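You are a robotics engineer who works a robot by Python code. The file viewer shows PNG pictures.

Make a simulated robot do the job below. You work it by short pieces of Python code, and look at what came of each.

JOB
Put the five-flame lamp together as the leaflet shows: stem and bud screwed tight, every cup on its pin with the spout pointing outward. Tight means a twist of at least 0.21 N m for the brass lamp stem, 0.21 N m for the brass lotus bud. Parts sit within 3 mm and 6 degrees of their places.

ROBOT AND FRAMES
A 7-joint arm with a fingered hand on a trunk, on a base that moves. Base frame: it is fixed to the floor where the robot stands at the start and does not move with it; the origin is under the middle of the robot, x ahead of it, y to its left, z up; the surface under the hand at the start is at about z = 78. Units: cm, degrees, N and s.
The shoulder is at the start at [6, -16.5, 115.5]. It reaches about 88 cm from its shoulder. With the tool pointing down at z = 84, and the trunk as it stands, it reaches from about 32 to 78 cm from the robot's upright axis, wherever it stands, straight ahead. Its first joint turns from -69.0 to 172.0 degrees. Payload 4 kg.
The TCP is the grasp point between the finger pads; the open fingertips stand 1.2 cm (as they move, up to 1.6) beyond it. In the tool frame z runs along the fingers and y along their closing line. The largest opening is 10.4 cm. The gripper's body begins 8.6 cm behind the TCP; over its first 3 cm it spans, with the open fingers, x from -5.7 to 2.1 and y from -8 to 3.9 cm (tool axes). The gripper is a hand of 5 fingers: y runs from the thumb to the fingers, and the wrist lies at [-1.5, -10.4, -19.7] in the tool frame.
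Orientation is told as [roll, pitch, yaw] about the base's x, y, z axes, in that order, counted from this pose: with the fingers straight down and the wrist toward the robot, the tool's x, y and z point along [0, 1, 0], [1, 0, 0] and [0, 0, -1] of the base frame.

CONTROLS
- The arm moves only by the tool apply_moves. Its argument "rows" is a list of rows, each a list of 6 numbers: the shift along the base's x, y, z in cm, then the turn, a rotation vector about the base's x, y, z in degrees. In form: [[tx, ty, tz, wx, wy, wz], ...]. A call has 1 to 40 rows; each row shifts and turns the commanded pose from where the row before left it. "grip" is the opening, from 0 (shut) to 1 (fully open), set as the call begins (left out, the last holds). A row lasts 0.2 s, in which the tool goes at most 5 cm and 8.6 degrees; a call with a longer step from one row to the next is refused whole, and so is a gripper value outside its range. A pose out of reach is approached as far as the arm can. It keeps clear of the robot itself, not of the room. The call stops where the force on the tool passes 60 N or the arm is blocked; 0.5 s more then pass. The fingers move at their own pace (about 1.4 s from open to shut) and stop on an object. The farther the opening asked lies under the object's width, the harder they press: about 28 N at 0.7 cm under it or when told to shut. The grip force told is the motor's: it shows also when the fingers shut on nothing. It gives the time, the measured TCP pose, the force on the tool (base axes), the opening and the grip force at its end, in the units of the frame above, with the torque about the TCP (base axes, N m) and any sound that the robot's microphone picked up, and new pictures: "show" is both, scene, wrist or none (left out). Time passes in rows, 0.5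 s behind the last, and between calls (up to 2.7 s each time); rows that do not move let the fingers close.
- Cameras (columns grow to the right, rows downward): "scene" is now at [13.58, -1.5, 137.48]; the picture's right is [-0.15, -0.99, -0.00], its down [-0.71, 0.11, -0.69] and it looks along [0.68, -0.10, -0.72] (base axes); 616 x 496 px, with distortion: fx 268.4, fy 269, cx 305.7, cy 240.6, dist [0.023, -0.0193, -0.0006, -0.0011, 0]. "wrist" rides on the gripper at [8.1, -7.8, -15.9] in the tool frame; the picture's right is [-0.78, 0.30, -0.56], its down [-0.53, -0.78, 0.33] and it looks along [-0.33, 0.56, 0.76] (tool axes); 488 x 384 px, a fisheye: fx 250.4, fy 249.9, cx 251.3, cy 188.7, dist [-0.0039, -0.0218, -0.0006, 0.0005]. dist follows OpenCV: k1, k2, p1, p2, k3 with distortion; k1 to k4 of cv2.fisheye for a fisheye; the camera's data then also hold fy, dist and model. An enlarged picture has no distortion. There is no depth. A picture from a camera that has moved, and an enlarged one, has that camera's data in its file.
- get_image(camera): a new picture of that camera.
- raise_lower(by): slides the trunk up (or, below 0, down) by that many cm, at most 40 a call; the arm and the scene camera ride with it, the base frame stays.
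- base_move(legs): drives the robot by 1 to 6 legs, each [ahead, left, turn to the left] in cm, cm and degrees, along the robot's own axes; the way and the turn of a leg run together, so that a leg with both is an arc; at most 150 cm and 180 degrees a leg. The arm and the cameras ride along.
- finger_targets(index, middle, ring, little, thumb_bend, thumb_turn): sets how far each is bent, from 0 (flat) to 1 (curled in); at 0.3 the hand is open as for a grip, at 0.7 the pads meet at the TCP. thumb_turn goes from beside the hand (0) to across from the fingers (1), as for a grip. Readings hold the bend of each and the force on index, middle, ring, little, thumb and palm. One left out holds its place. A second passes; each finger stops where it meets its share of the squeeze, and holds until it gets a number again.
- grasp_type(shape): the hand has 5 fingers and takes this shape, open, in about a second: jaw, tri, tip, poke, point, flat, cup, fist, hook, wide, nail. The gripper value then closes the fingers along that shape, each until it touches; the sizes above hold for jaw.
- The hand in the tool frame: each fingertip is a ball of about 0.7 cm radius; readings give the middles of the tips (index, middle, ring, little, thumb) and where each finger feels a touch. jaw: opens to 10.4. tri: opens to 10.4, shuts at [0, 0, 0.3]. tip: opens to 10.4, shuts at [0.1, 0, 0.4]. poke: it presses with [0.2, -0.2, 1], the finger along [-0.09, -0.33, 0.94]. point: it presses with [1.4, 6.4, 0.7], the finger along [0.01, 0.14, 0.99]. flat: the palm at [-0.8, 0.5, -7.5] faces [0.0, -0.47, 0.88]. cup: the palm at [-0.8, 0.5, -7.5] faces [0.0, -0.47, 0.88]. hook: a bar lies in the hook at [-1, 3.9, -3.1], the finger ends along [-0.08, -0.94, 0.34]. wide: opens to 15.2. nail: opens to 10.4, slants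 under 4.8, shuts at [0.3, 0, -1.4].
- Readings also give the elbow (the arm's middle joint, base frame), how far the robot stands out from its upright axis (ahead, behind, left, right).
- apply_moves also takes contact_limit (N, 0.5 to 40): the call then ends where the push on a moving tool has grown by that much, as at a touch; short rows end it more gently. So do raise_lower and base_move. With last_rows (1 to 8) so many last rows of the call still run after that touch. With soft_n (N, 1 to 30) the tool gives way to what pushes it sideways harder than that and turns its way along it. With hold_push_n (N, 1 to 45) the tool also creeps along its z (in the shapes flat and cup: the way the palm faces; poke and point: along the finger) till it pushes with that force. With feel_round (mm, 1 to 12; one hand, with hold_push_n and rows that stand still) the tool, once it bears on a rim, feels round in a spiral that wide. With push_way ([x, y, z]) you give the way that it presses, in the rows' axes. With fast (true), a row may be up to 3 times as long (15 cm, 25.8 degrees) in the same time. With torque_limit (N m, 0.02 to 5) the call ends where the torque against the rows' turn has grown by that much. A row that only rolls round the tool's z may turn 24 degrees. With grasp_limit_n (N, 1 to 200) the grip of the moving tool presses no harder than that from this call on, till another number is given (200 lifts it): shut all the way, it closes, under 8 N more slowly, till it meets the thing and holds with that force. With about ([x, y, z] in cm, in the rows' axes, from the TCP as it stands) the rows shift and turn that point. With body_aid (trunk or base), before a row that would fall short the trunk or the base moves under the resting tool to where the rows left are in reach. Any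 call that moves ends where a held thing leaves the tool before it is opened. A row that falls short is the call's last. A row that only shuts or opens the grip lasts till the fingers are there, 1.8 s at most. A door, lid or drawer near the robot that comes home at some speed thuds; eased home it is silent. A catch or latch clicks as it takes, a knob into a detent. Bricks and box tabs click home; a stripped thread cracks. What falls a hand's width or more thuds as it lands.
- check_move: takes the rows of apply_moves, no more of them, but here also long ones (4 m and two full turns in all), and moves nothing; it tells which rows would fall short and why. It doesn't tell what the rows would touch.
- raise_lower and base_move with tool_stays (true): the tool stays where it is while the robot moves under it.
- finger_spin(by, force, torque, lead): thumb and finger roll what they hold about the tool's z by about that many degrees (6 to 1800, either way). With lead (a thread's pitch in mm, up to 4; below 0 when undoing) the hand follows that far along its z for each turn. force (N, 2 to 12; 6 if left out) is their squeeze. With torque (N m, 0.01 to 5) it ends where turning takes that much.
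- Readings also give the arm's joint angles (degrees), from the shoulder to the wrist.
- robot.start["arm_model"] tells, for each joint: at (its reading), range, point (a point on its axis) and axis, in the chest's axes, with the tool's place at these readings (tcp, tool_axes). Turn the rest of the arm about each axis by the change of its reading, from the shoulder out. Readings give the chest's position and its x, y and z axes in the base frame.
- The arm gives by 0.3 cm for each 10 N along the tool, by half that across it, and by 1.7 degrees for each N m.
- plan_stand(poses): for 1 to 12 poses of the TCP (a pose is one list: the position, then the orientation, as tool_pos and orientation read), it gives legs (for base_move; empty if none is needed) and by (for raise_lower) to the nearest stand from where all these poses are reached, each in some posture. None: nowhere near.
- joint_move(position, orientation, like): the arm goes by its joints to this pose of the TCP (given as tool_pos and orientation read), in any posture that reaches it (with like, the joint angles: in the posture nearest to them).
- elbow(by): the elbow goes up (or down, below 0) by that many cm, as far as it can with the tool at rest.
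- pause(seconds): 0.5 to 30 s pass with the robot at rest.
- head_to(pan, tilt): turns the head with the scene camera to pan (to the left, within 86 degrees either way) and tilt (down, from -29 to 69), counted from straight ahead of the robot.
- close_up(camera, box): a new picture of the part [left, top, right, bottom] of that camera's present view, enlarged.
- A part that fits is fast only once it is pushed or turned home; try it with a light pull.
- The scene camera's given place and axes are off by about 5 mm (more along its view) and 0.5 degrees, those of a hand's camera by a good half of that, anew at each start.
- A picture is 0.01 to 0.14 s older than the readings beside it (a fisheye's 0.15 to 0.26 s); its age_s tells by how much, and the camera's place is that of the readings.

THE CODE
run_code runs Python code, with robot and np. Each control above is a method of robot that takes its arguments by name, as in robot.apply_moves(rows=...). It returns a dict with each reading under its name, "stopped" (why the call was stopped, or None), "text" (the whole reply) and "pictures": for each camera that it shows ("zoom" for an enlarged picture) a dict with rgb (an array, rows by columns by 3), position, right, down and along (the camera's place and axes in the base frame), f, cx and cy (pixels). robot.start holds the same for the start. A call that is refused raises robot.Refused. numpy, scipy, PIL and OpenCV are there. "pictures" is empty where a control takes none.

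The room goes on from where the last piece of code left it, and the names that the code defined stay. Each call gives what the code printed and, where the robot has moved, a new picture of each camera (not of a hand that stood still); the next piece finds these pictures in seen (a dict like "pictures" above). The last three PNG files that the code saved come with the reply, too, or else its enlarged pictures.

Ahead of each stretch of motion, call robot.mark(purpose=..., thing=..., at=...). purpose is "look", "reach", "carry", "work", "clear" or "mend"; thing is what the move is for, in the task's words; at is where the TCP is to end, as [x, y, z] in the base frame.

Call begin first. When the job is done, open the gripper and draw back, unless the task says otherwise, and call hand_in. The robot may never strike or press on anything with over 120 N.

Request:
begin()

```text
The code runs in /workdir/runs/start0.
time_s: 0.0
tool_pos: [52.12, -0.02, 104.12]
orientation: [0.0, 0.0, 0.0]
contact_force: [-0.5, -0.1, -0.4]
moment: [-0.04, 0.01, 0.03]
finger_gap: 10.36
gripper_force: 0.0
shape: jaw
bend: [0.3, 0.3, 0.3, 0.3, 0.3, 0.97]
finger forces: [0.1, 0.0, 0.0, 0.0, 0.1, 0.0]
fingertips: [[0.62, 5.79, 0.29], [-1.13, 5.89, 0.39], [-2.84, 5.87, -0.08], [-4.27, 5.67, -1.99], [-0.03, -5.84, 0.24]]
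joint angles: [81.6, 27.6, -65.1, 113.8, -126.8, 104.6, -107.7]
elbow: [36.86, -30.76, 111.88]
trunk travel left (down, up): [-65.0, 26.0]
robot x, y, heading: [-0.01, -0.07, 0.1]
stands out: [59.8, 24.0, 24.0, 38.1]
chest position: [0.27, -0.3, 115.42]
chest axes: [[1.0, 0.0, -0.0028], [0.0, 1.0, 0.0018], [0.0028, -0.0018, 1.0]]
head pan, tilt: [-8.8, 46.0]
at 0 s; pictures: scene, wrist
```

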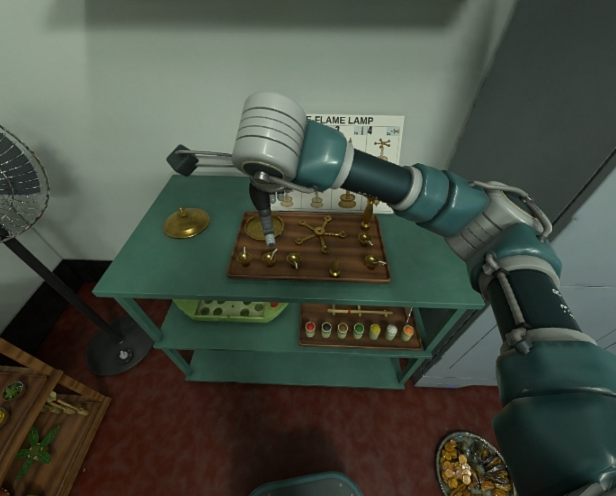

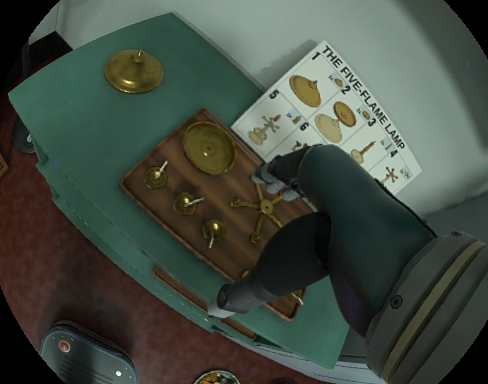

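```python
from PIL import Image
import cv2, json
print(robot.start.keys())
print({k:v for k,v in robot.start.items() if k not in('pictures','text')})
for k,p in robot.start['pictures'].items(): print(k,{a:(b if a!='rgb' else b.shape) for a,b in p.items()})
def save(p,name): Image.fromarray(p['rgb']).save(name)
z1=robot.close_up(camera='wrist',box=[225,30,430,215])['pictures']['zoom']; save(z1,'a.png')
z2=robot.close_up(camera='scene',box=[220,190,400,300])['pictures']['zoom']; save(z2,'b.png')
z3=robot.close_up(camera='scene',box=[270,105,415,220])['pictures']['zoom']; save(z3,'c.png')
print({a:(b if a!='rgb' else b.shape) for a,b in z1.items()})
```

```text
dict_keys(['stopped', 'text', 'time_s', 'tool_pos', 'orientation', 'contact_force', 'moment', 'finger_gap', 'gripper_force', 'shape', 'bend', 'finger forces', 'fingertips', 'joint angles', 'elbow', 'trunk travel left (down, up)', 'robot x, y, heading', 'stands out', 'chest position', 'chest axes', 'head pan, tilt', 'pictures', 'arm_model'])
{'stopped': None, 'time_s': 0.0, 'tool_pos': [52.12, -0.02, 104.12], 'orientation': [0.0, 0.0, 0.0], 'contact_force': [-0.5, -0.1, -0.4], 'moment': [-0.04, 0.01, 0.03], 'finger_gap': 10.36, 'gripper_force': 0.0, 'shape': 'jaw', 'bend': [0.3, 0.3, 0.3, 0.3, 0.3, 0.97], 'finger forces': [0.1, 0.0, 0.0, 0.0, 0.1, 0.0], 'fingertips': [[0.62, 5.79, 0.29], [-1.13, 5.89, 0.39], [-2.84, 5.87, -0.08], [-4.27, 5.67, -1.99], [-0.03, -5.84, 0.24]], 'joint angles': [81.6, 27.6, -65.1, 113.8, -126.8, 104.6, -107.7], 'elbow': [36.86, -30.76, 111.88], 'trunk travel left (down, up)': [-65.0, 26.0], 'robot x, y, heading': [-0.01, -0.07, 0.1], 'stands out': [59.8, 24.0, 24.0, 38.1], 'chest position': [0.27, -0.3, 115.42], 'chest axes': [[1.0, 0.0, -0.0028], [0.0, 1.0, 0.0018], [0.0028, -0.0018, 1.0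]], 'head pan, tilt': [-8.8, 46.0], 'arm_model': {'at': [81.62, 27.59, -65.09, 113.76, -126.82, 104.56, -107.71], 'range': [[-66.0, 170.0], [-23.0, 147.0], [-147.0, 147.0], [2.0, 144.0], [-164.0, 164.0], [-115.0, 115.0], [-172.0, 172.0]], 'point': [[5.68, -9.3, 0.02], [5.68, -16.3, 0.04], [14.62, -21.02, -1.25], [36.45, -30.44, -3.53], [39.28, -21.19, 0.37], [41.07, -1.11, 8.55], [44.4, -1.12, 4.18]], 'axis': [[0.0, -1.0, 0.0018], [-0.143, -0.0018, -0.9897], [0.8772, -0.4634, -0.1259], [-0.0634, -0.3717, 0.9262], [0.0821, 0.923, 0.376], [-0.7582, 0.3027, -0.5775], [0.6054, -0.002, -0.7959]], 'slides': [False, False, False, False, False, False, False], 'tcp': [51.6, 0.34, -11.13], 'tool_axes': [[0.0001, 1.0, -0.0025], [1.0, 0.0, 0.0045], [0.0045, -0.0025, -1.0]]}}
scene {'position': array([ 13.58,  -1.5 , 137.48]), 'right': array([-0.1524, -0.9883, -0.0013]), 'down': array([-0.7126,  0.1108, -0.6928]), 'along': array([ 0.6848, -0.1046, -0.7212]), 'f': 268.4, 'cx': 305.7, 'cy': 240.6, 'fy': 269.0, 'dist': array([ 0.023 , -0.0193, -0.0006, -0.0011,  0.    ]), 'model': 'radial', 'age_s': 0.036, 'rgb': (496, 616, 3)}
wrist {'position': array([ 44.3 ,   8.1 , 120.12]), 'right': array([ 0.2969, -0.7765,  0.5557]), 'down': array([-0.7773, -0.5346, -0.3317]), 'along': array([ 0.5546, -0.3335, -0.7623]), 'f': 250.4, 'cx': 251.3, 'cy': 188.7, 'fy': 249.9, 'dist': array([-0.0039, -0.0218, -0.0006,  0.0005]), 'model': 'fisheye', 'age_s': 0.21, 'rgb': (384, 488, 3)}
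{'position': array([ 44.3 ,   8.1 , 120.12]), 'right': array([ 0.2969, -0.7765,  0.5557]), 'down': array([-0.7773, -0.5346, -0.3317]), 'along': array([ 0.5546, -0.3335, -0.7623]), 'f': 395.6, 'cx': 48.5, 'cy': 413.6, 'age_s': 0.21, 'rgb': (488, 488, 3)}
at 0 s; pictures: a.png, b.png, c.png
```

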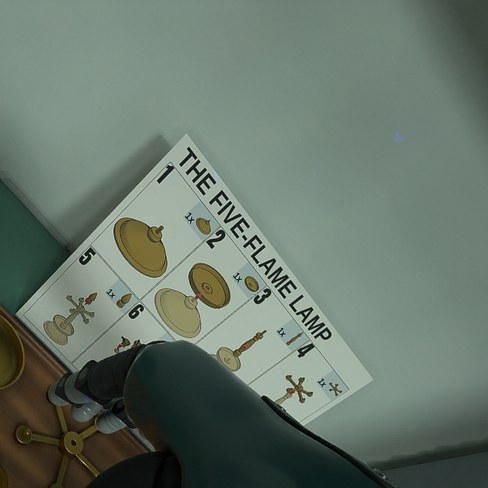

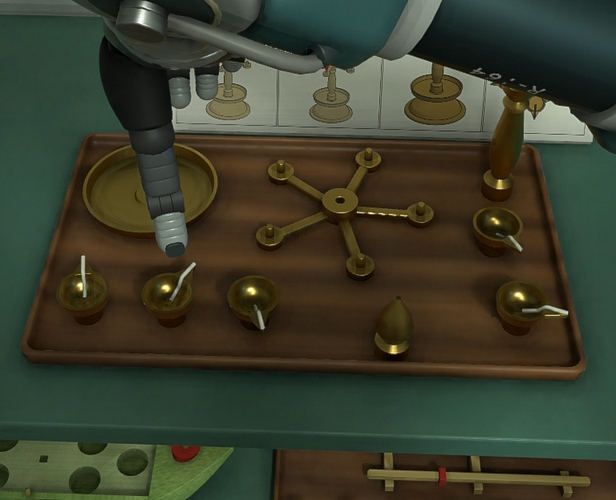

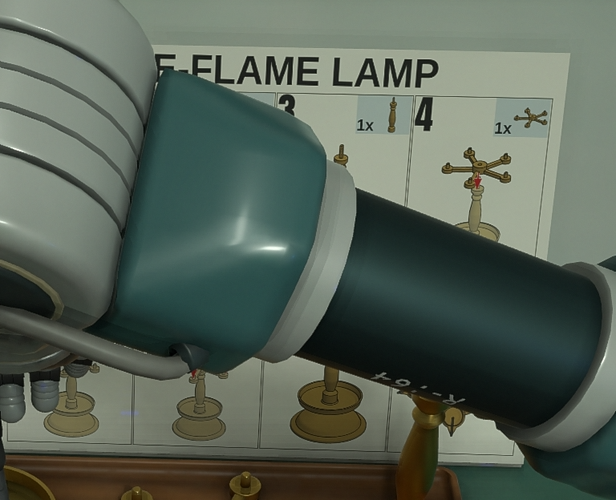

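```python
def zoom(cam,box,name=None):
    p=robot.close_up(camera=cam,box=[int(b) for b in box])['pictures']['zoom']
    if name: save(p,name)
    return p
zw1=zoom('wrist',[280,55,375,150],'a.png')
zw2=zoom('wrist',[228,80,325,177],'b.png')
zw3=zoom('wrist',[335,115,425,205],'c.png')
```

```text
at 0 s; pictures: a.png, b.png, c.png
```

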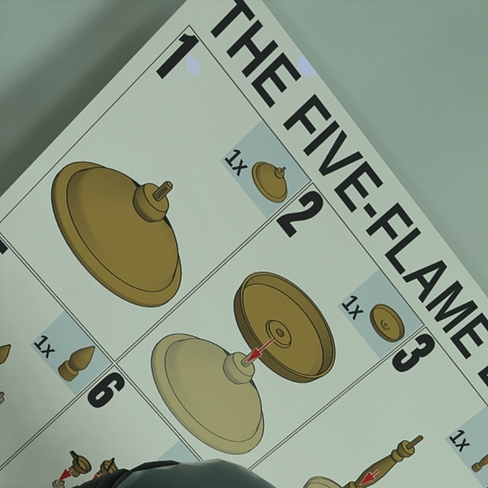

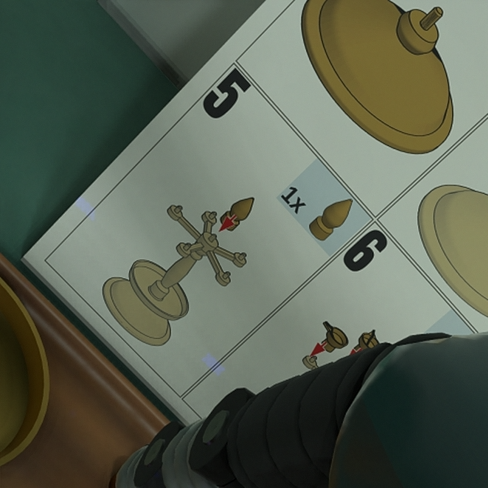

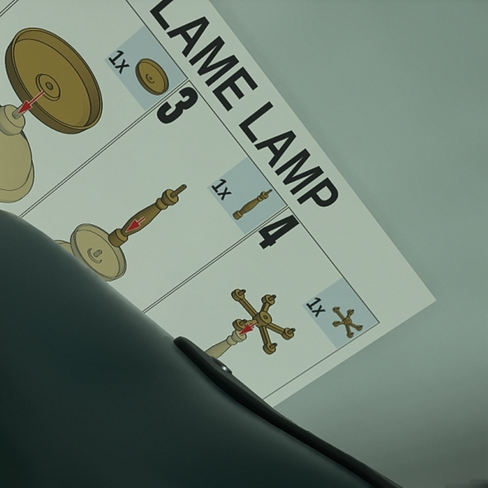

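```python
zs_foot=zoom('scene',[150,195,225,255],'a.png')
zw_foot=zoom('wrist',[95,35,175,105],'b.png')
zw_tray=zoom('wrist',[130,110,290,260],'c.png')
```

```text
at 0 s; pictures: a.png, b.png, c.png
```

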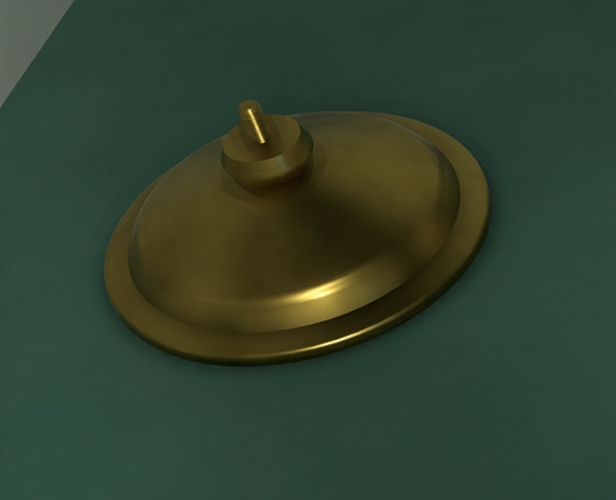

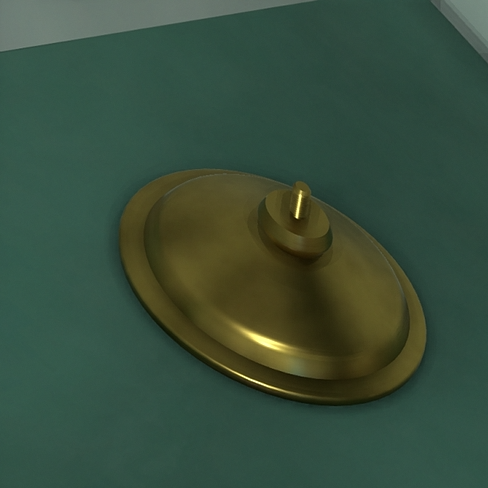

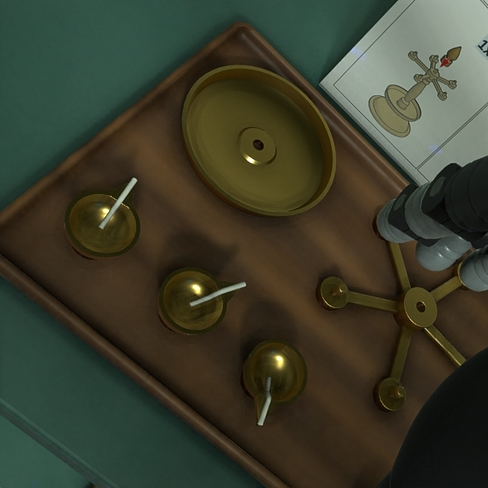

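```python
from scipy.spatial.transform import Rotation as Rot
from scipy.optimize import least_squares
def ray(p,u,v):
    m=p.get('model')
    if m is None or 'dist' not in p:
        x=(u-p['cx'])/p['f']; y=(v-p['cy'])/p.get('fy',p['f'])
    else:
        K=np.array([[p['f'],0,p['cx']],[0,p['fy'],p['cy']],[0,0,1.]])
        pt=np.array([[[u,v]]],float)
        if m=='fisheye': x,y=cv2.fisheye.undistortPoints(pt,K,np.array(p['dist'],float))[0,0]
        else: x,y=cv2.undistortPoints(pt,K,np.array(p['dist'],float))[0,0]
    d=x*p['right']+y*p['down']+p['along']
    return np.array(p['position'],float),d/np.linalg.norm(d)
def proj(p,X):
    X=np.atleast_2d(np.array(X,float))-p['position']
    c=np.stack([X@p['right'],X@p['down'],X@p['along']],1)
    m=p.get('model')
    if m is None or 'dist' not in p:
        uv=np.stack([p['cx']+p['f']*c[:,0]/c[:,2],p['cy']+p.get('fy',p['f'])*c[:,1]/c[:,2]],1)
    else:
        K=np.array([[p['f'],0,p['cx']],[0,p['fy'],p['cy']],[0,0,1.]])
        if m=='fisheye': uv=cv2.fisheye.projectPoints(c[None],np.zeros(3),np.zeros(3),K,np.array(p['dist'],float))[0][0]
        else: uv=cv2.projectPoints(c,np.zeros(3),np.zeros(3),K,np.array(p['dist'],float))[0][:,0]
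    return uv
def atz(p,u,v,z):
    o,d=ray(p,u,v); return o+d*(z-o[2])/d[2]
def tri(*obs):
    A=np.zeros((3,3));b=np.zeros(3);R=[]
    for p,u,v in obs:
        o,d=ray(p,u,v);M=np.eye(3)-np.outer(d,d);A+=M;b+=M@o;R.append((M,o))
    X=np.linalg.solve(A,b)
    return X.round(2),[round(float(np.linalg.norm(M@(X-o))),2) for M,o in R]
def zoomat(cam,X,half,name=None,ref=None):
    ref=ref or robot.get_image(camera=cam)['pictures'][cam]
    u,v=proj(ref,X)[0]; H,W=ref['rgb'].shape[:2]
    hx=half; hy=half*H/W if cam=='scene' else half
    u=min(max(u,hx),W-hx); v=min(max(v,hy),H-hy)
    return zoom(cam,[round(u-hx),round(v-hy),round(u+hx),round(v+hy)],name)
print('stud top',tri((zs_foot,249,105),(zw_foot,302,187)))
print('collar',tri((zs_foot,261,141),(zw_foot,298,213)))
zs_L=zoom('scene',[228,210,318,283],'a.png')
zs_R=zoom('scene',[305,190,400,285],'b.png')
zs_M=zoom('scene',[290,208,355,260],'c.png')
```

```text
stud top (array([81.31, 25.97, 86.49]), [0.13, 0.13])
collar (array([82.98, 26.76, 83.51]), [0.12, 0.12])
at 0 s; pictures: a.png, b.png, c.png
```

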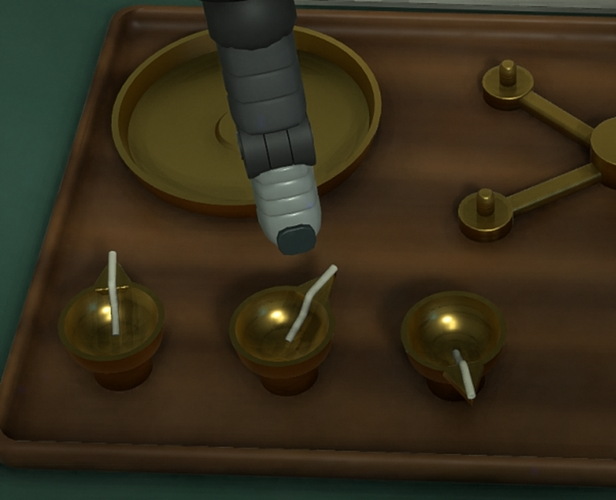

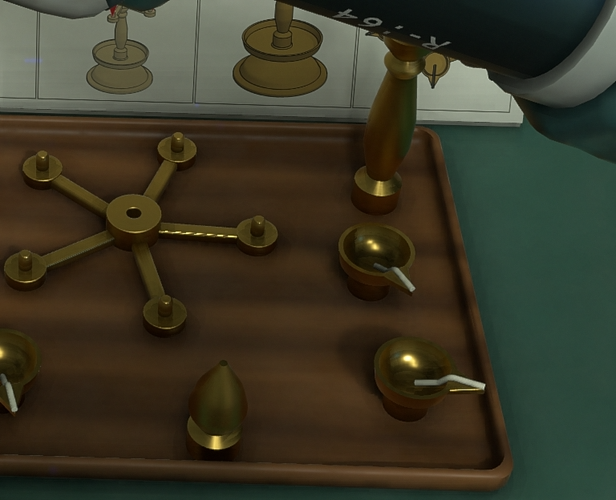

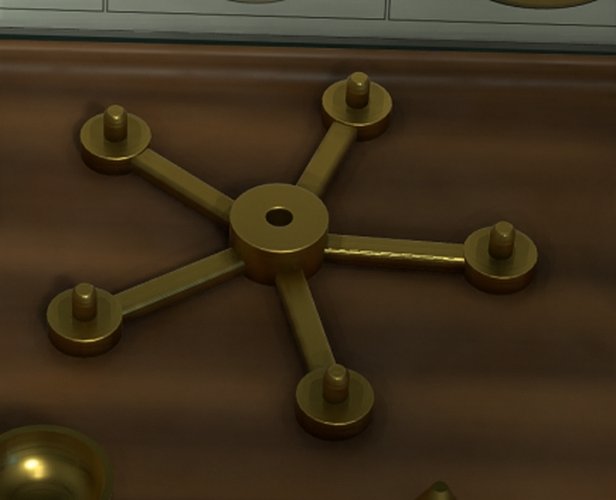

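```python
print('wick1 tip',tri((zs_L,113,253),(zw_tray,135,180)))
print('wick1 end',tri((zs_L,116,333),(zw_tray,101,227)))
print('wick2 tip',tri((zs_L,335,268),(zw_tray,244,285)))
print('wick2 end',tri((zs_L,288,340),(zw_tray,192,304)))
print('wick3 tip',tri((zs_L,471,396),(zw_tray,260,423)))
print('hub hole',tri((zs_M,279,217),(zw_tray,421,307)))
print('pin left-near',tri((zs_M,85,288),(zw_tray,339,291)))
print('pin near',tri((zs_M,337,370),(zw_tray,398,393)))
S0=robot.start['pictures']['scene']; W0=robot.start['pictures']['wrist']
for uv in [(93,292),(485,305),(171,175)]: print(uv,atz(S0,*uv,78))
for uv in [(8,93),(172,12),(334,368)]: print(uv,atz(W0,*uv,78))
a=zoom('scene',[80,270,130,310],'a.png'); b=zoom('wrist',[0,70,50,120],'b.png'); c=zoom('wrist',[180,120,240,180],'c.png')
zs_corner,zw_corner,zw_dish=a,b,c
```

```text
wick1 tip (array([66.85,  7.95, 81.5 ]), [0.15, 0.15])
wick1 end (array([63.58,  8.02, 80.27]), [0.15, 0.15])
wick2 tip (array([64.82, -1.06, 81.25]), [0.14, 0.14])
wick2 end (array([62.38,  1.1 , 80.01]), [0.08, 0.08])
wick3 tip (array([57.45, -5.74, 81.19]), [0.1, 0.1])
hub hole (array([ 72.22, -14.77,  79.52]), [0.03, 0.03])
pin left-near (array([69.17, -7.82, 80.1 ]), [0.26, 0.26])
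pin near (array([ 64.69, -15.04,  79.96]), [0.19, 0.19])
(93, 292) [60.30930764 46.85974952 78.        ]
(485, 305) [ 41.29364383 -50.81603362  78.        ]
(171, 175) [113.98642079  37.33692862  78.        ]
(8, 93) [60.28378431 47.05237098 78.        ]
(172, 12) [114.18342941  36.79793042  78.        ]
(334, 368) [ 42.1065754  -50.85521001  78.        ]
at 0 s; pictures: a.png, b.png, c.png
```

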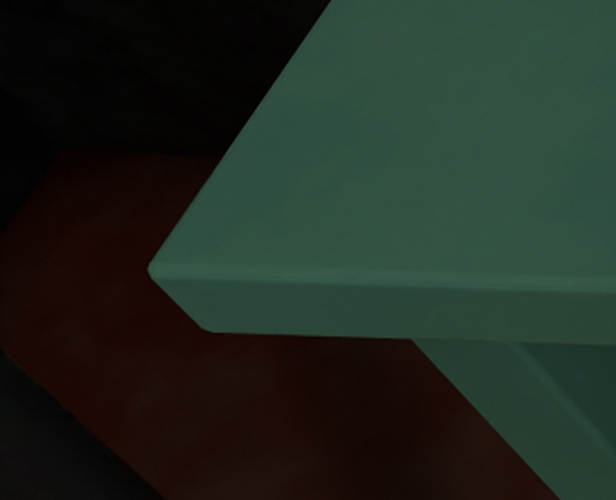

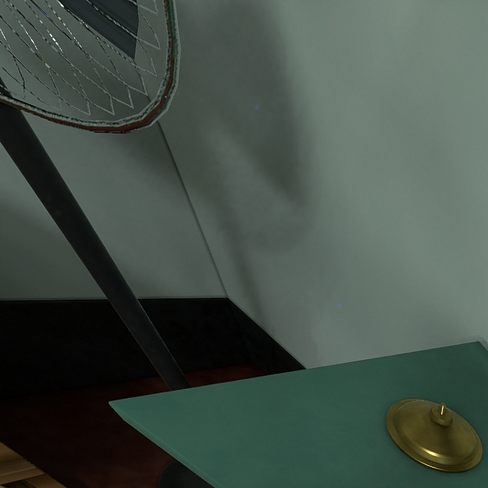

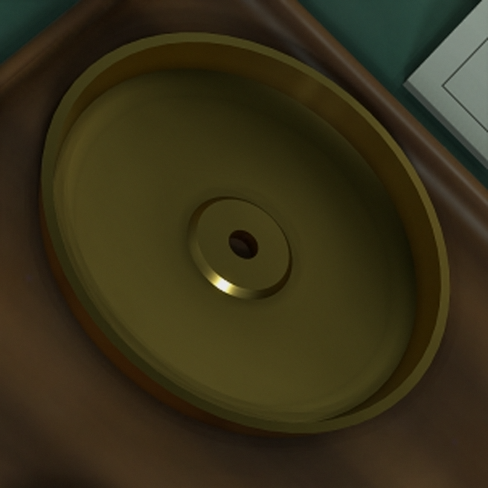

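```python
from PIL import ImageDraw
def circ(c,r,n=120,R=None):
    t=np.linspace(0,2*np.pi,n); P=np.stack([r*np.cos(t),r*np.sin(t),0*t],1)
    if R is not None: P=P@R.T
    return np.array(c,float)+P
def fitc_z(p,pts,z):
    P=np.array([atz(p,u,v,z)[:2] for u,v in pts])
    A=np.c_[2*P,np.ones(len(P))];b=(P**2).sum(1);s=np.linalg.lstsq(A,b,rcond=None)[0]
    r=np.sqrt(s[2]+s[0]**2+s[1]**2)
    return s[:2].round(2),round(r,2),round(float(np.std(np.linalg.norm(P-s[:2],axis=1))),3)
dish_w=[(41,190),(55,110),(100,56),(185,32),(290,61),(380,130),(435,215),(450,290),(425,375),(370,420),(300,433),(200,405),(110,335),(60,260)]
dish_s=[(112,120),(130,72),(190,33),(310,28),(360,55),(381,105),(360,157),(230,205),(170,195),(125,160)]
for z in (79.5,80,80.5,81):
    print(z,fitc_z(zw_dish,dish_w,z),fitc_z(zs_L,dish_s,z), atz(zw_dish,243,244,z-1).round(2))
foot_s=[(104,262),(125,320),(180,352),(250,362),(340,345),(430,295),(478,240),(489,195),(465,148),(410,118),(125,212)]
foot_w=[(120,235),(135,195),(190,170),(145,295),(215,362),(290,395),(350,402),(405,383),(426,335),(410,285)]
for z in (78.2,78.4):
    print(z,fitc_z(zs_foot,foot_s,z),fitc_z(zw_foot,foot_w,z))
for z in (83,83.5,84,84.5,85,85.5,86): print(z,atz(zs_foot,249,105,z).round(2),atz(zs_foot,261,141,z).round(2),atz(zw_foot,302,187,z).round(2),atz(zw_foot,298,213,z).round(2))
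```

```text
79.5 (array([76.84,  2.3 ]), np.float64(6.16), 0.074) (array([77.08,  2.07]), np.float64(6.21), 0.056) [76.85  2.31 78.5 ]
80 (array([76.44,  2.37]), np.float64(6.08), 0.073) (array([76.53,  2.04]), np.float64(6.16), 0.056) [76.46  2.38 79.  ]
80.5 (array([76.04,  2.44]), np.float64(6.01), 0.072) (array([75.98,  2.01]), np.float64(6.11), 0.055) [76.07  2.45 79.5 ]
81 (array([75.64,  2.51]), np.float64(5.93), 0.071) (array([75.43,  1.98]), np.float64(6.05), 0.055) [75.68  2.52 80.  ]
78.2 (array([83.94, 27.03]), np.float64(7.26), 0.053) (array([83.74, 27.17]), np.float64(7.19), 0.088)
78.4 (array([83.71, 26.93]), np.float64(7.24), 0.053) (array([83.55, 27.08]), np.float64(7.16), 0.087)
83 [85.87 27.69 83.  ] [83.58 26.89 83.  ] [85.23 27.99 83.  ] [83.58 27.16 83.  ]
83.5 [85.2  27.42 83.5 ] [82.93 26.63 83.5 ] [84.68 27.72 83.5 ] [83.05 26.91 83.5 ]
84 [84.54 27.16 84.  ] [82.29 26.37 84.  ] [84.13 27.45 84.  ] [82.52 26.65 84.  ]
84.5 [83.88 26.89 84.5 ] [81.65 26.11 84.5 ] [83.58 27.18 84.5 ] [81.99 26.39 84.5 ]
85 [83.21 26.62 85.  ] [81.01 25.85 85.  ] [83.03 26.92 85.  ] [81.46 26.14 85.  ]
85.5 [82.55 26.35 85.5 ] [80.36 25.59 85.5 ] [82.48 26.65 85.5 ] [80.93 25.88 85.5 ]
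86 [81.89 26.09 86.  ] [79.72 25.33 86.  ] [81.92 26.38 86.  ] [80.4  25.62 86.  ]
at 0 s; pictures: none, as the robot has not moved
```

```python
AM=robot.start['arm_model']
q0=np.array(AM['at']);QP=np.array(AM['point']);QA=np.array(AM['axis']);QA/=np.linalg.norm(QA,axis=1)[:,None];QR=np.array(AM['range'])
T0=np.array(AM['tcp']);TA=np.array(AM['tool_axes']).T
R0=np.array([[0,1,0],[1,0,0],[0,0,-1.]]).T
def Rtool(o): return Rot.from_euler('xyz',o,degrees=True).as_matrix()@R0
def rodr(a,t):
    K=np.array([[0,-a[2],a[1]],[a[2],0,-a[0]],[-a[1],a[0],0]]);return np.eye(3)+np.sin(t)*K+(1-np.cos(t))*K@K
def fk(q,full=False):
    R=np.eye(3);t=np.zeros(3);pts=[];ax=[]
    for i in range(7):
        pts.append(R@QP[i]+t);ax.append(R@QA[i])
        Ri=rodr(QA[i],np.radians(q[i]-q0[i]));ti=QP[i]-Ri@QP[i]
        t=R@ti+t;R=R@Ri
    return (R@T0+t,R@TA,np.array(pts),np.array(ax)) if full else (R@T0+t,R@TA)
def ik(p,R,qi,it=60):
    q=np.array(qi,float);mid=QR.mean(1);hw=(QR[:,1]-QR[:,0])/2
    for k in range(it):
        x,Rx,P,A=fk(q,True)
        e=np.r_[p-x,Rot.from_matrix(R@Rx.T).as_rotvec()*20]
        J=np.vstack([np.cross(A,x-P).T,A.T*20])
        Jp=J.T@np.linalg.inv(J@J.T+1.0*np.eye(6))
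        s=(q-mid)/hw; g=-0.15*s**7
        dq=Jp@e+(np.eye(7)-np.linalg.pinv(J)@J)@g*(k<it-8)
        dq*=min(1,0.3/ (np.abs(dq).max()+1e-9))
        q=np.clip(q+np.degrees(dq),QR[:,0],QR[:,1])
    x,Rx=fk(q);err=np.linalg.norm(p-x)+np.linalg.norm(Rot.from_matrix(R@Rx.T).as_rotvec())*20
    return q,err,np.minimum(q-QR[:,0],QR[:,1]-q).min()
def yawrange(P,base,zc):
    Rb=Rot.from_euler('z',base[2],degrees=True).as_matrix()
    p=Rb.T@(np.array(P)-[base[0],base[1],zc])-[0.27,-0.25,0]
    out=[]
    qs,_,_=ik(p,Rb.T@Rtool([0,0,30]),q0)
    for sg in(-1,1):
        q=qs;last=None
        for y in range(30,30+sg*200,sg*10):
            q,e,m=ik(p,Rb.T@Rtool([0,0,y]),q,25)
            if e>0.1 or m<2:break
            last=y
        out.append(last)
    return out
pts={'dish':(76.5,2.2,79.6),'dishP':(83.7,27,84),'stem':(74,-29,89),'budP':(83.7,27,99),'far':(90,31,99),'near':(77,23,99),'cup1':(63.3,8,81),'cup5':(57,-29,81),'hi':(83.7,27,107)}
import time;t=time.time()
for base in [(20,10,-11),(22,20,-11),(22,20,0),(24,28,-11),(20,14,10)]:
    for zc in (115.4,125.4):
        print(base,zc,{k:yawrange(v,base,zc) for k,v in pts.items()})
print(time.time()-t)
```

```text
(20, 10, -11) 115.4 {'dish': [-140, 40], 'dishP': [0, 40], 'stem': [None, None], 'budP': [0, 40], 'far': [None, None], 'near': [-40, 50], 'cup1': [-160, 60], 'cup5': [None, None], 'hi': [0, 40]}
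(20, 10, -11) 125.4 {'dish': [-110, 40], 'dishP': [20, 40], 'stem': [None, None], 'budP': [0, 40], 'far': [None, None], 'near': [-40, 50], 'cup1': [20, 70], 'cup5': [None, None], 'hi': [0, 40]}
(22, 20, -11) 115.4 {'dish': [-160, 30], 'dishP': [-50, 40], 'stem': [None, None], 'budP': [-60, 40], 'far': [-20, 30], 'near': [-100, 50], 'cup1': [-160, 50], 'cup5': [None, None], 'hi': [-50, 40]}
(22, 20, -11) 125.4 {'dish': [-150, 30], 'dishP': [-40, 40], 'stem': [None, None], 'budP': [-50, 40], 'far': [-20, 30], 'near': [-100, 50], 'cup1': [20, 60], 'cup5': [None, None], 'hi': [-60, 40]}
(22, 20, 0) 115.4 {'dish': [-160, 30], 'dishP': [-90, 50], 'stem': [None, None], 'budP': [-90, 50], 'far': [-50, 40], 'near': [-120, 50], 'cup1': [-160, 50], 'cup5': [None, None], 'hi': [-80, 40]}
(22, 20, 0) 125.4 {'dish': [-160, 40], 'dishP': [-70, 50], 'stem': [None, None], 'budP': [-90, 50], 'far': [-50, 40], 'near': [-160, 50], 'cup1': [30, 60], 'cup5': [-10, 40], 'hi': [-90, 50]}
(24, 28, -11) 115.4 {'dish': [None, None], 'dishP': [-100, 40], 'stem': [None, None], 'budP': [-100, 40], 'far': [-60, 30], 'near': [-140, 40], 'cup1': [-160, 40], 'cup5': [None, None], 'hi': [-90, 40]}
(24, 28, -11) 125.4 {'dish': [-160, 30], 'dishP': [-80, 40], 'stem': [None, None], 'budP': [-100, 40], 'far': [-60, 30], 'near': [-160, 50], 'cup1': [10, 50], 'cup5': [None, None], 'hi': [-100, 40]}
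(20, 14, 10) 115.4 {'dish': [-160, 40], 'dishP': [-80, 50], 'stem': [None, None], 'budP': [-80, 50], 'far': [-40, 40], 'near': [-110, 60], 'cup1': [-160, 60], 'cup5': [-160, 100], 'hi': [-70, 50]}
(20, 14, 10) 125.4 {'dish': [-160, 50], 'dishP': [-60, 50], 'stem': [None, None], 'budP': [-80, 50], 'far': [-40, 40], 'near': [-140, 60], 'cup1': [30, 70], 'cup5': [20, 70], 'hi': [-90, 50]}
32.98001503944397
at 0 s; pictures: none, as the robot has not moved
```

```python
def margins(P,base,zc,yaws=(20,-10,-40,-70,-100)):
    Rb=Rot.from_euler('z',base[2],degrees=True).as_matrix()
    p=Rb.T@(np.array(P)-[base[0],base[1],zc])-[0.27,-0.25,0]
    q=q0;out=[]
    for i,y in enumerate(yaws):
        q,e,m=ik(p,Rb.T@Rtool([0,0,y]),q,50 if i==0 else 25)
        out.append(int(m) if e<0.1 else -1)
    return out
for base in [(20,14,0),(22,16,5),(22,16,12),(24,18,10),(24,22,15)]:
    for zc in (115.4,):
        print(base,zc);print('   ',{k:margins(v,base,zc) for k,v in pts.items()})
poses=[[76.5,2.2,79.6,0,0,0],[83.7,27,84,0,0,0],[74,-29,89,0,0,-20],[90,31,99,0,0,-40],[57,-29,81,0,0,-20],[83.7,27,105,0,0,-40]]
r=robot.plan_stand(poses=poses);print(r['text'])
print(atz(S0,305,473,20),atz(S0,305,473,30),atz(S0,252,490,25),atz(S0,358,487,25))
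```

```text
(20, 14, 0) 115.4
    {'dish': [29, 18, 25, 18, 15], 'dishP': [31, 22, 11, -1, -1], 'stem': [-1, 26, 30, 21, 10], 'budP': [32, 24, 13, -1, -1], 'far': [18, 9, -1, -1, -1], 'near': [43, 29, 20, 12, 2], 'cup1': [12, 11, 14, 15, 17], 'cup5': [-1, 23, 13, 19, 17], 'hi': [31, 24, 12, -1, -1]}
(22, 16, 5) 115.4
    {'dish': [27, 15, 21, 16, 14], 'dishP': [33, 33, 24, 13, -1], 'stem': [-1, 25, 34, 25, 9], 'budP': [44, 31, 20, 10, -1], 'far': [32, 24, 11, -1, -1], 'near': [36, 26, 19, 14, 7], 'cup1': [8, 6, 9, 13, 16], 'cup5': [30, 23, 12, 17, 22], 'hi': [40, 28, 18, 7, -1]}
(22, 16, 12) 115.4
    {'dish': [25, 14, 19, 13, 13], 'dishP': [31, 31, 24, 15, 7], 'stem': [-1, 23, 35, 30, 13], 'budP': [42, 29, 19, 11, 0], 'far': [41, 35, 22, -1, -1], 'near': [32, 23, 17, 13, 8], 'cup1': [5, 4, 7, 11, 15], 'cup5': [28, 23, 13, 16, 22], 'hi': [37, 26, 17, 8, -1]}
(24, 18, 10) 115.4
    {'dish': [25, 12, 17, 13, 12], 'dishP': [29, 29, 23, 15, 8], 'stem': [-1, 18, 35, 31, 14], 'budP': [41, 27, 18, 12, 3], 'far': [44, 33, 21, 9, -1], 'near': [27, 22, 17, 14, 9], 'cup1': [2, 1, 5, 10, 15], 'cup5': [28, 23, 15, 16, 22], 'hi': [36, 25, 17, 9, -1]}
(24, 22, 15) 115.4
    {'dish': [27, 13, 16, 12, 10], 'dishP': [27, 26, 21, 15, 11], 'stem': [-1, 4, 38, 34, 19], 'budP': [38, 25, 17, 12, 6], 'far': [43, 31, 20, 11, -1], 'near': [21, 19, 14, 13, 10], 'cup1': [1, -1, 2, 4, 11], 'cup5': [28, 6, 16, 9, -1], 'hi': [34, 23, 15, 10, 2]}
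legs: [[30.0, 30.0, 0.0]]
by: 0.0
[20.04257769 -2.17615757 20.        ] [19.49247745 -2.11860245 30.        ] [18.28319117 14.50388202 25.        ] [ 13.95217303 -17.80111471  25.        ]
at 0 s; pictures: scene, wrist
```

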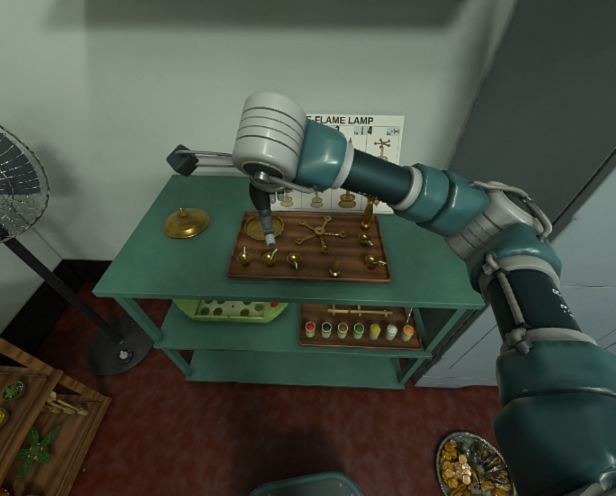

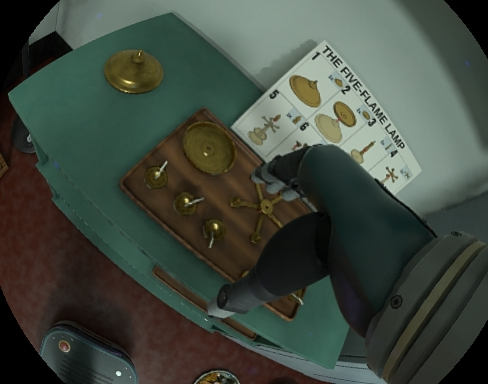

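```python
t=time.time()
V={}
V['s0']={'full':S0,'L':zs_L,'R':zs_R,'M':zs_M,'foot':zs_foot}
V['w0']={'full':W0,'tray':zw_tray,'dish':zw_dish,'foot':zw_foot,'l1':zw1,'l2':zw2,'l3':zw3}
V['s0']['stem']=zoom('scene',[345,188,395,236],'a.png')
V['s0']['bud']=zoom('scene',[310,248,362,290],'b.png')
V['s0']['c45']=zoom('scene',[342,226,400,276],'c.png')
V['s0']['c12']=zoom('scene',[230,238,285,275])
V['s0']['c23']=zoom('scene',[255,238,310,278])
V['w0']['c12']=zoom('wrist',[140,155,210,225])
V['w0']['c3']=zoom('wrist',[185,205,245,265])
V['w0']['sp']=zoom('wrist',[222,175,297,250])
print(time.time()-t)
```

```text
10.60141658782959
at 0 s; pictures: a.png, b.png, c.png
```

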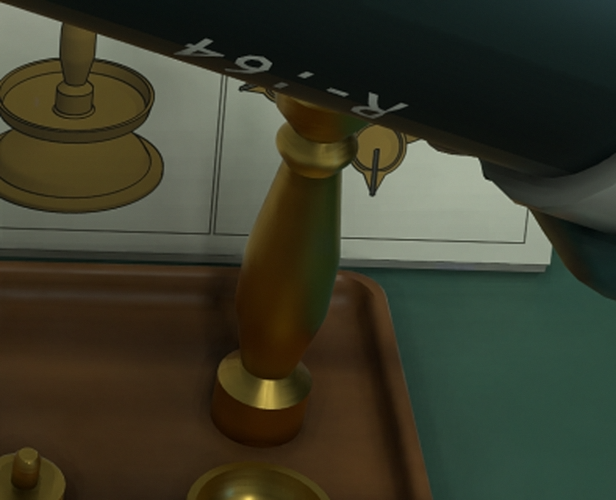

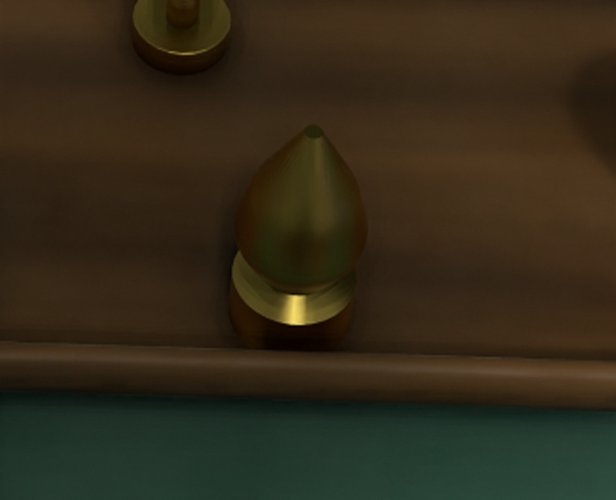

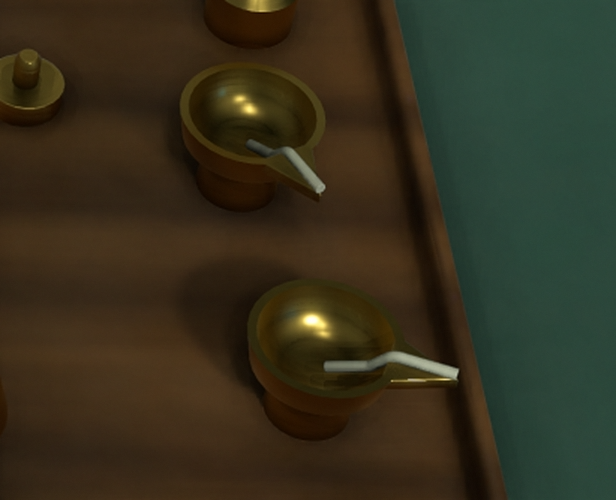

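```python
def show(r,keys=('stopped','time_s','tool_pos','orientation','contact_force','moment','finger_gap','gripper_force','finger forces','fingertips','joint angles','robot x, y, heading','chest position')):
    global LAST
    LAST=r
    for k in keys:
        if k in r: print(k,':',r[k])
    ex=[l for l in r['text'].split('\n') if l.split(':')[0] not in r]
    if ex: print('TEXT',ex)
robot.mark(purpose='reach',thing='drip dish of the lamp',at=[73.1,21.3,104.1])
r=robot.base_move(legs=[[22.3,13.7,7]]);show(r)
```

```text
stopped : None
time_s : 2.5
tool_pos : [72.99, 21.03, 104.07]
orientation : [0.1, 0.2, 7.0]
contact_force : [-0.4, 0.6, -0.3]
moment : [0.03, 0.0, 0.0]
finger_gap : 10.36
gripper_force : 0.0
finger forces : [0.0, 0.0, 0.1, 0.1, 0.1, 0.0]
fingertips : [[0.62, 5.79, 0.29], [-1.13, 5.89, 0.39], [-2.84, 5.87, -0.08], [-4.27, 5.67, -1.99], [-0.03, -5.84, 0.24]]
joint angles : [81.6, 27.6, -65.1, 113.6, -126.8, 104.5, -107.7]
robot x, y, heading : [21.12, 14.37, 7.0]
chest position : [21.49, 14.66, 115.56]
at 2 s; pictures: scene, wrist
```

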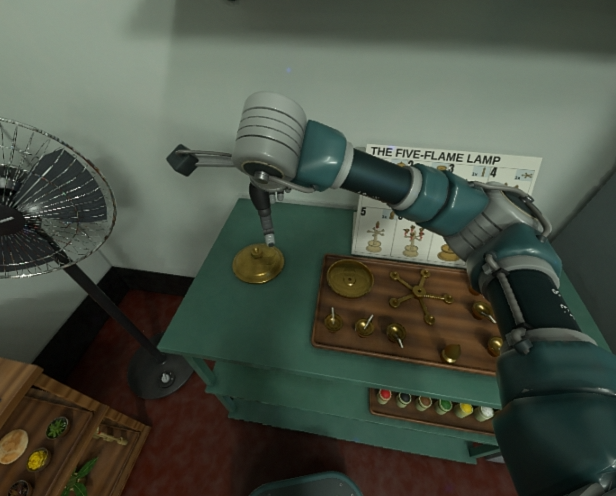

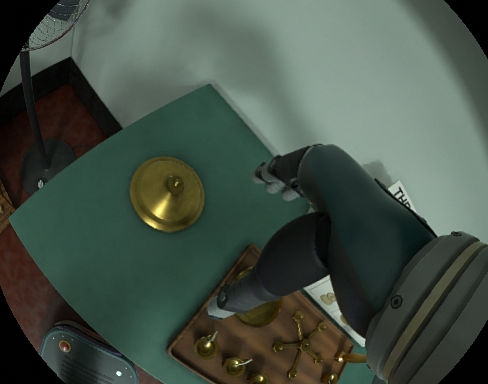

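```python
S1=seen['scene'];W1=seen['wrist']
V['s1']={'full':S1};V['w1']={'full':W1}
V['s1']['leaf']=zoom('scene',[352,195,462,270],'a.png')
V['s1']['dish']=zoom('scene',[315,250,385,306],'b.png')
V['w1']['foot']=zoom('wrist',[122,150,212,240],'c.png')
V['s1']['foot']=zoom('scene',[226,236,292,289])
V['s1']['sp']=zoom('scene',[378,262,460,328])
V['s1']['c12']=zoom('scene',[316,298,382,346])
V['s1']['c3']=zoom('scene',[372,312,422,352])
V['s1']['bud']=zoom('scene',[426,334,476,374])
V['s1']['c45']=zoom('scene',[455,296,525,364])
V['w1']['sp']=zoom('wrist',[265,304,345,384])
V['w1']['c12']=zoom('wrist',[188,314,262,384])
```

```text
at 2 s; pictures: a.png, b.png, c.png
```

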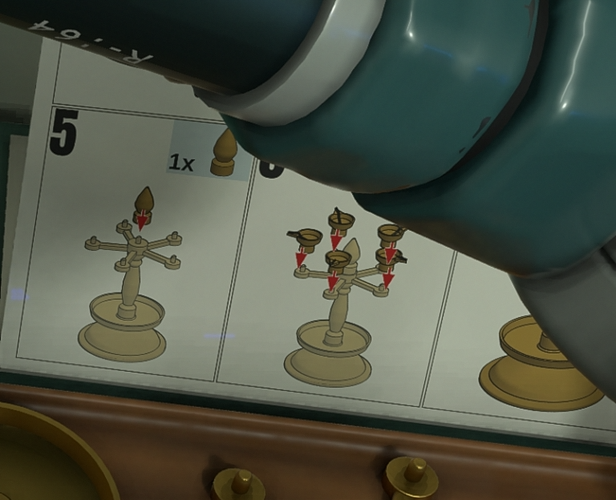

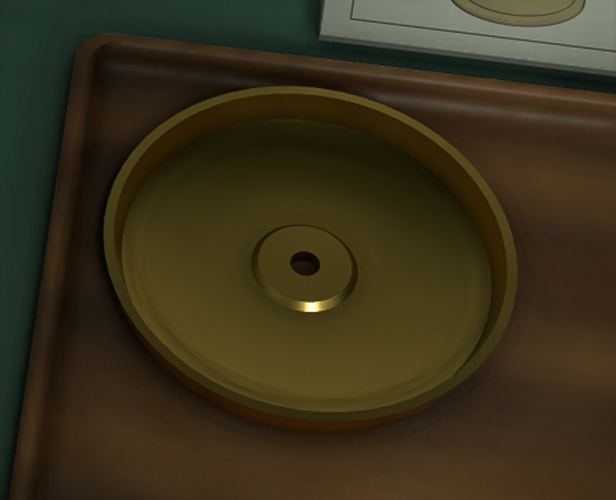

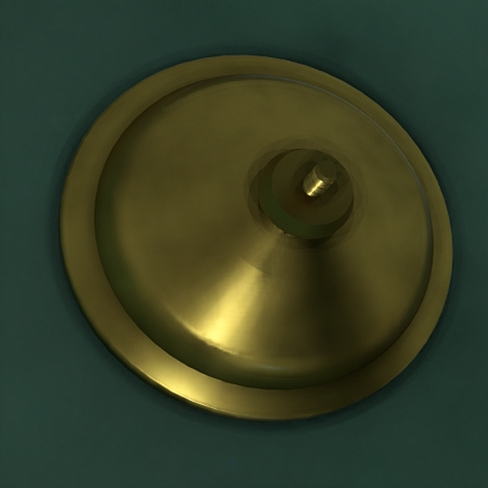

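```python
import os
def mont(ps,name,scale=1):
    ims=[Image.fromarray(p['rgb'] if isinstance(p,dict) else p) for p in ps]
    W=sum(i.width for i in ims);H=max(i.height for i in ims)
    M=Image.new('RGB',(W,H));x=0
    for i in ims:M.paste(i,(x,0));x+=i.width
    M.save(name)
def bright(a,g=0.7): return (255*(a/255.)**g).astype(np.uint8)
def sv(p,name,g=0.7): Image.fromarray(bright(p['rgb'],g)).save(name)
for v in ('s1','w1','w0'):
    for k,p in V[v].items(): sv(p,f'{v}_{k}.png')
sv(V['s1']['foot'],'a.png');sv(V['s1']['sp'],'b.png');sv(V['w1']['sp'],'c.png')
print(os.getcwd())
```

```text
/workdir/runs/start0
at 2 s; pictures: a.png, b.png, c.png
```

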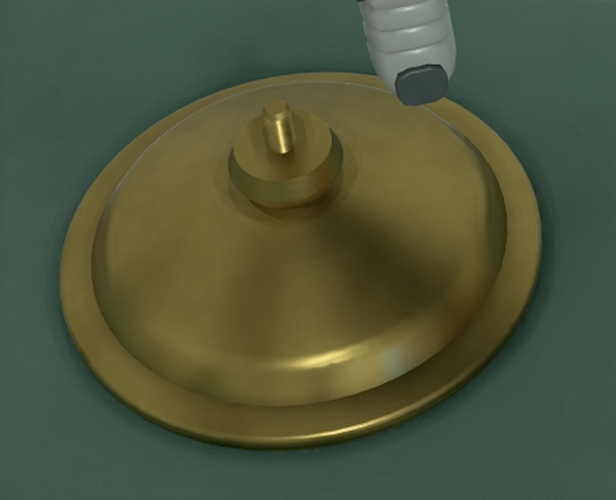

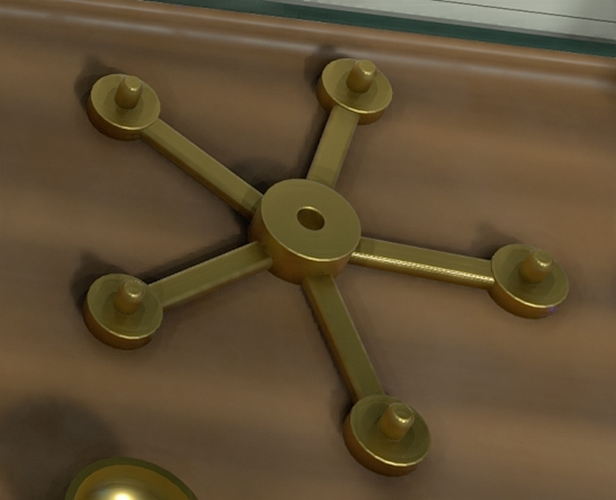

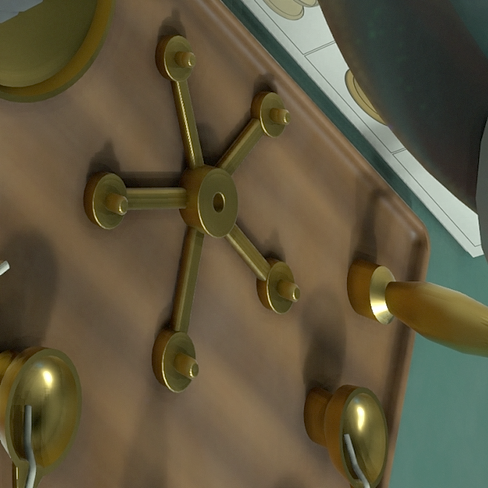

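View /workdir/runs/start0/s1_c12.png

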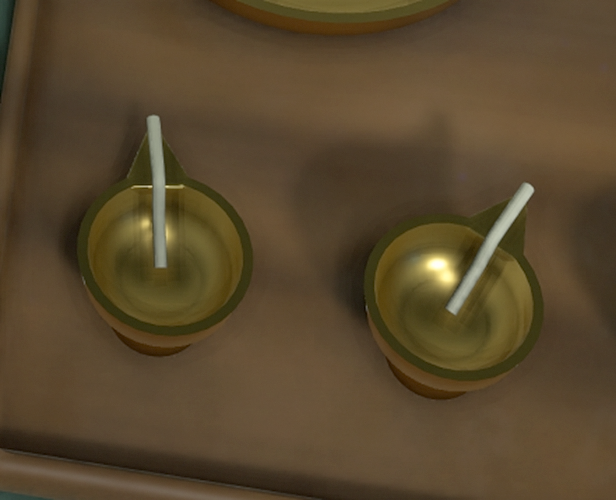

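View /workdir/runs/start0/w1_c12.png

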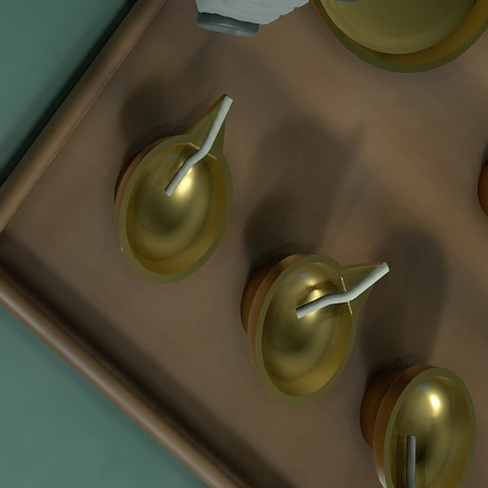

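View /workdir/runs/start0/w0_sp.png

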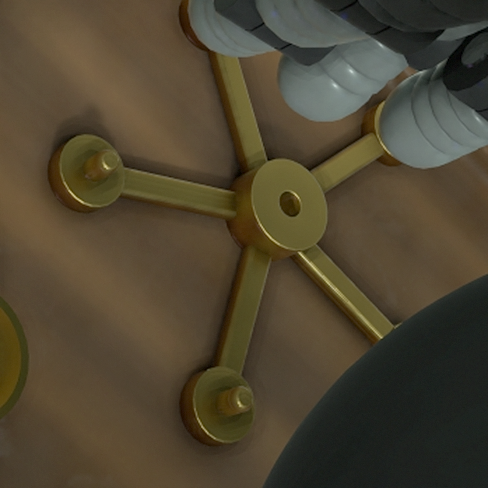

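```python
CAL={'s':np.zeros(6),'w':np.zeros(6)}
def fix(p,c):
    # c: rotvec deg (cam frame), shift cm (cam frame)
    Rc=np.stack([p['right'],p['down'],p['along']],1)
    u,_,vt=np.linalg.svd(Rc);Rc=u@vt
    Rn=Rc@Rot.from_rotvec(np.radians(c[:3])).as_matrix()
    q=dict(p);q['right'],q['down'],q['along']=Rn.T;q['position']=p['position']+Rc@c[3:]
    return q
OBS=[]  # (view,key,point,u,v)
def ob(view,key,**k):
    for n,(u,v) in k.items(): OBS.append((view,key,n,u,v))
ob('s0','foot',stud=(249,105));ob('w0','foot',stud=(302,187));ob('s1','foot',stud=(276,107));ob('w1','foot',stud=(328,170))
ob('w0','dish',dish=(243,244));ob('s1','dish',dish=(305,263))
ob('s0','M',hub=(279,217),A=(115,110),B=(358,77),C=(503,227),D=(337,371),E=(84,289))
ob('s1','sp',hub=(311,218),A=(130,82),B=(365,67),C=(542,258),D=(401,412),E=(131,288))
ob('w1','sp',hub=(219,202),A=(191,60),B=(286,117),C=(296,293),D=(194,370),E=(122,205))
ob('w0','sp',hub=(290,203),D=(243,400),E=(110,160))
ob('s0','L',t1=(113,253),e1=(116,333),t2=(335,268),e2=(288,340))
ob('w0','tray',t1=(135,180),e1=(101,227),t2=(244,285),e2=(192,304))
ob('s1','c12',t1=(153,118),e1=(161,266),t2=(528,186),e2=(451,311))
ob('w1','c12',t1=(229,98),e1=(168,193),t2=(387,267),e2=(298,315))
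PTS={}
def BA(obs=None,verbose=True):
    global CAL,PTS,VC
    obs=obs or OBS
    names=sorted({o[2] for o in obs});views=sorted({o[0] for o in obs})
    X0=[]
    for n in names:
        oo=[(fix(V[v][k],CAL[v[0]]),u,w) for v,k,m,u,w in obs if m==n];X0.append(tri(*oo)[0])
    x0=np.r_[CAL['s'],CAL['w'],np.zeros(6*len(views)),np.ravel(X0)]
    def res(x):
        c={'s':x[:6],'w':x[6:12]};vc=x[12:12+6*len(views)].reshape(-1,6);X=x[12+6*len(views):].reshape(-1,3)
        r=[x[:3]/0.4,x[3:6]/0.4,x[6:9]/0.25,x[9:12]/0.25,(vc/[.04,.04,.04,.03,.03,.03]).ravel()]
        cache={}
        for v,k,n,u,w in obs:
            if (v,k) not in cache: cache[v,k]=fix(V[v][k],c[v[0]]+vc[views.index(v)])
            r.append((proj(cache[v,k],X[names.index(n)])[0]-[u,w])/1.2)
        return np.concatenate(r)
    s=least_squares(res,x0,loss='soft_l1')
    CAL={'s':s.x[:6],'w':s.x[6:12]};X=s.x[12+6*len(views):].reshape(-1,3)
    VC=dict(zip(views,s.x[12:12+6*len(views)].reshape(-1,6)))
    PTS=dict(zip(names,X))
    C=np.linalg.inv(s.jac.T@s.jac);sd=np.sqrt(np.diag(C))
    if verbose:
        print('s',CAL['s'].round(2),sd[:6].round(2));print('w',CAL['w'].round(2),sd[6:12].round(2))
        for i,n in enumerate(names): print(n,X[i].round(2),sd[12+6*len(views)+3*i:][:3].round(2))
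        rr=s.fun[12+6*len(views):].reshape(-1,2)*1.2
        print('rms',np.sqrt((rr**2).mean()).round(2),[(o[:3],r.round(1)) for o,r in zip(obs,rr) if np.abs(r).max()>2.5])
BA()
```

```text
s [ 0.04  0.05 -0.39 -0.38  0.11  0.03] [0.21 0.19 0.16 0.28 0.28 0.22]
w [-0.04 -0.1  -0.1   0.13  0.06  0.01] [0.17 0.23 0.12 0.27 0.23 0.22]
A [77.29 -9.77 80.37] [0.32 0.35 0.29]
B [ 77.76 -18.23  80.38] [0.33 0.36 0.3 ]
C [ 69.84 -21.34  80.43] [0.33 0.36 0.29]
D [ 64.46 -14.8   80.43] [0.31 0.34 0.27]
E [69.09 -7.66 80.36] [0.31 0.34 0.27]
dish [76.14  2.37 79.28] [0.49 0.35 0.58]
e1 [63.28  8.07 80.45] [0.28 0.31 0.25]
e2 [61.95  1.22 80.46] [0.29 0.32 0.25]
hub [ 71.7  -14.39  80.15] [0.32 0.35 0.28]
stud [83.5  27.15 84.42] [0.31 0.3  0.3 ]
t1 [66.6   8.03 81.66] [0.29 0.32 0.25]
t2 [64.49 -0.92 81.7 ] [0.29 0.32 0.26]
rms 0.52 []
at 2 s; pictures: none, as the robot has not moved
```

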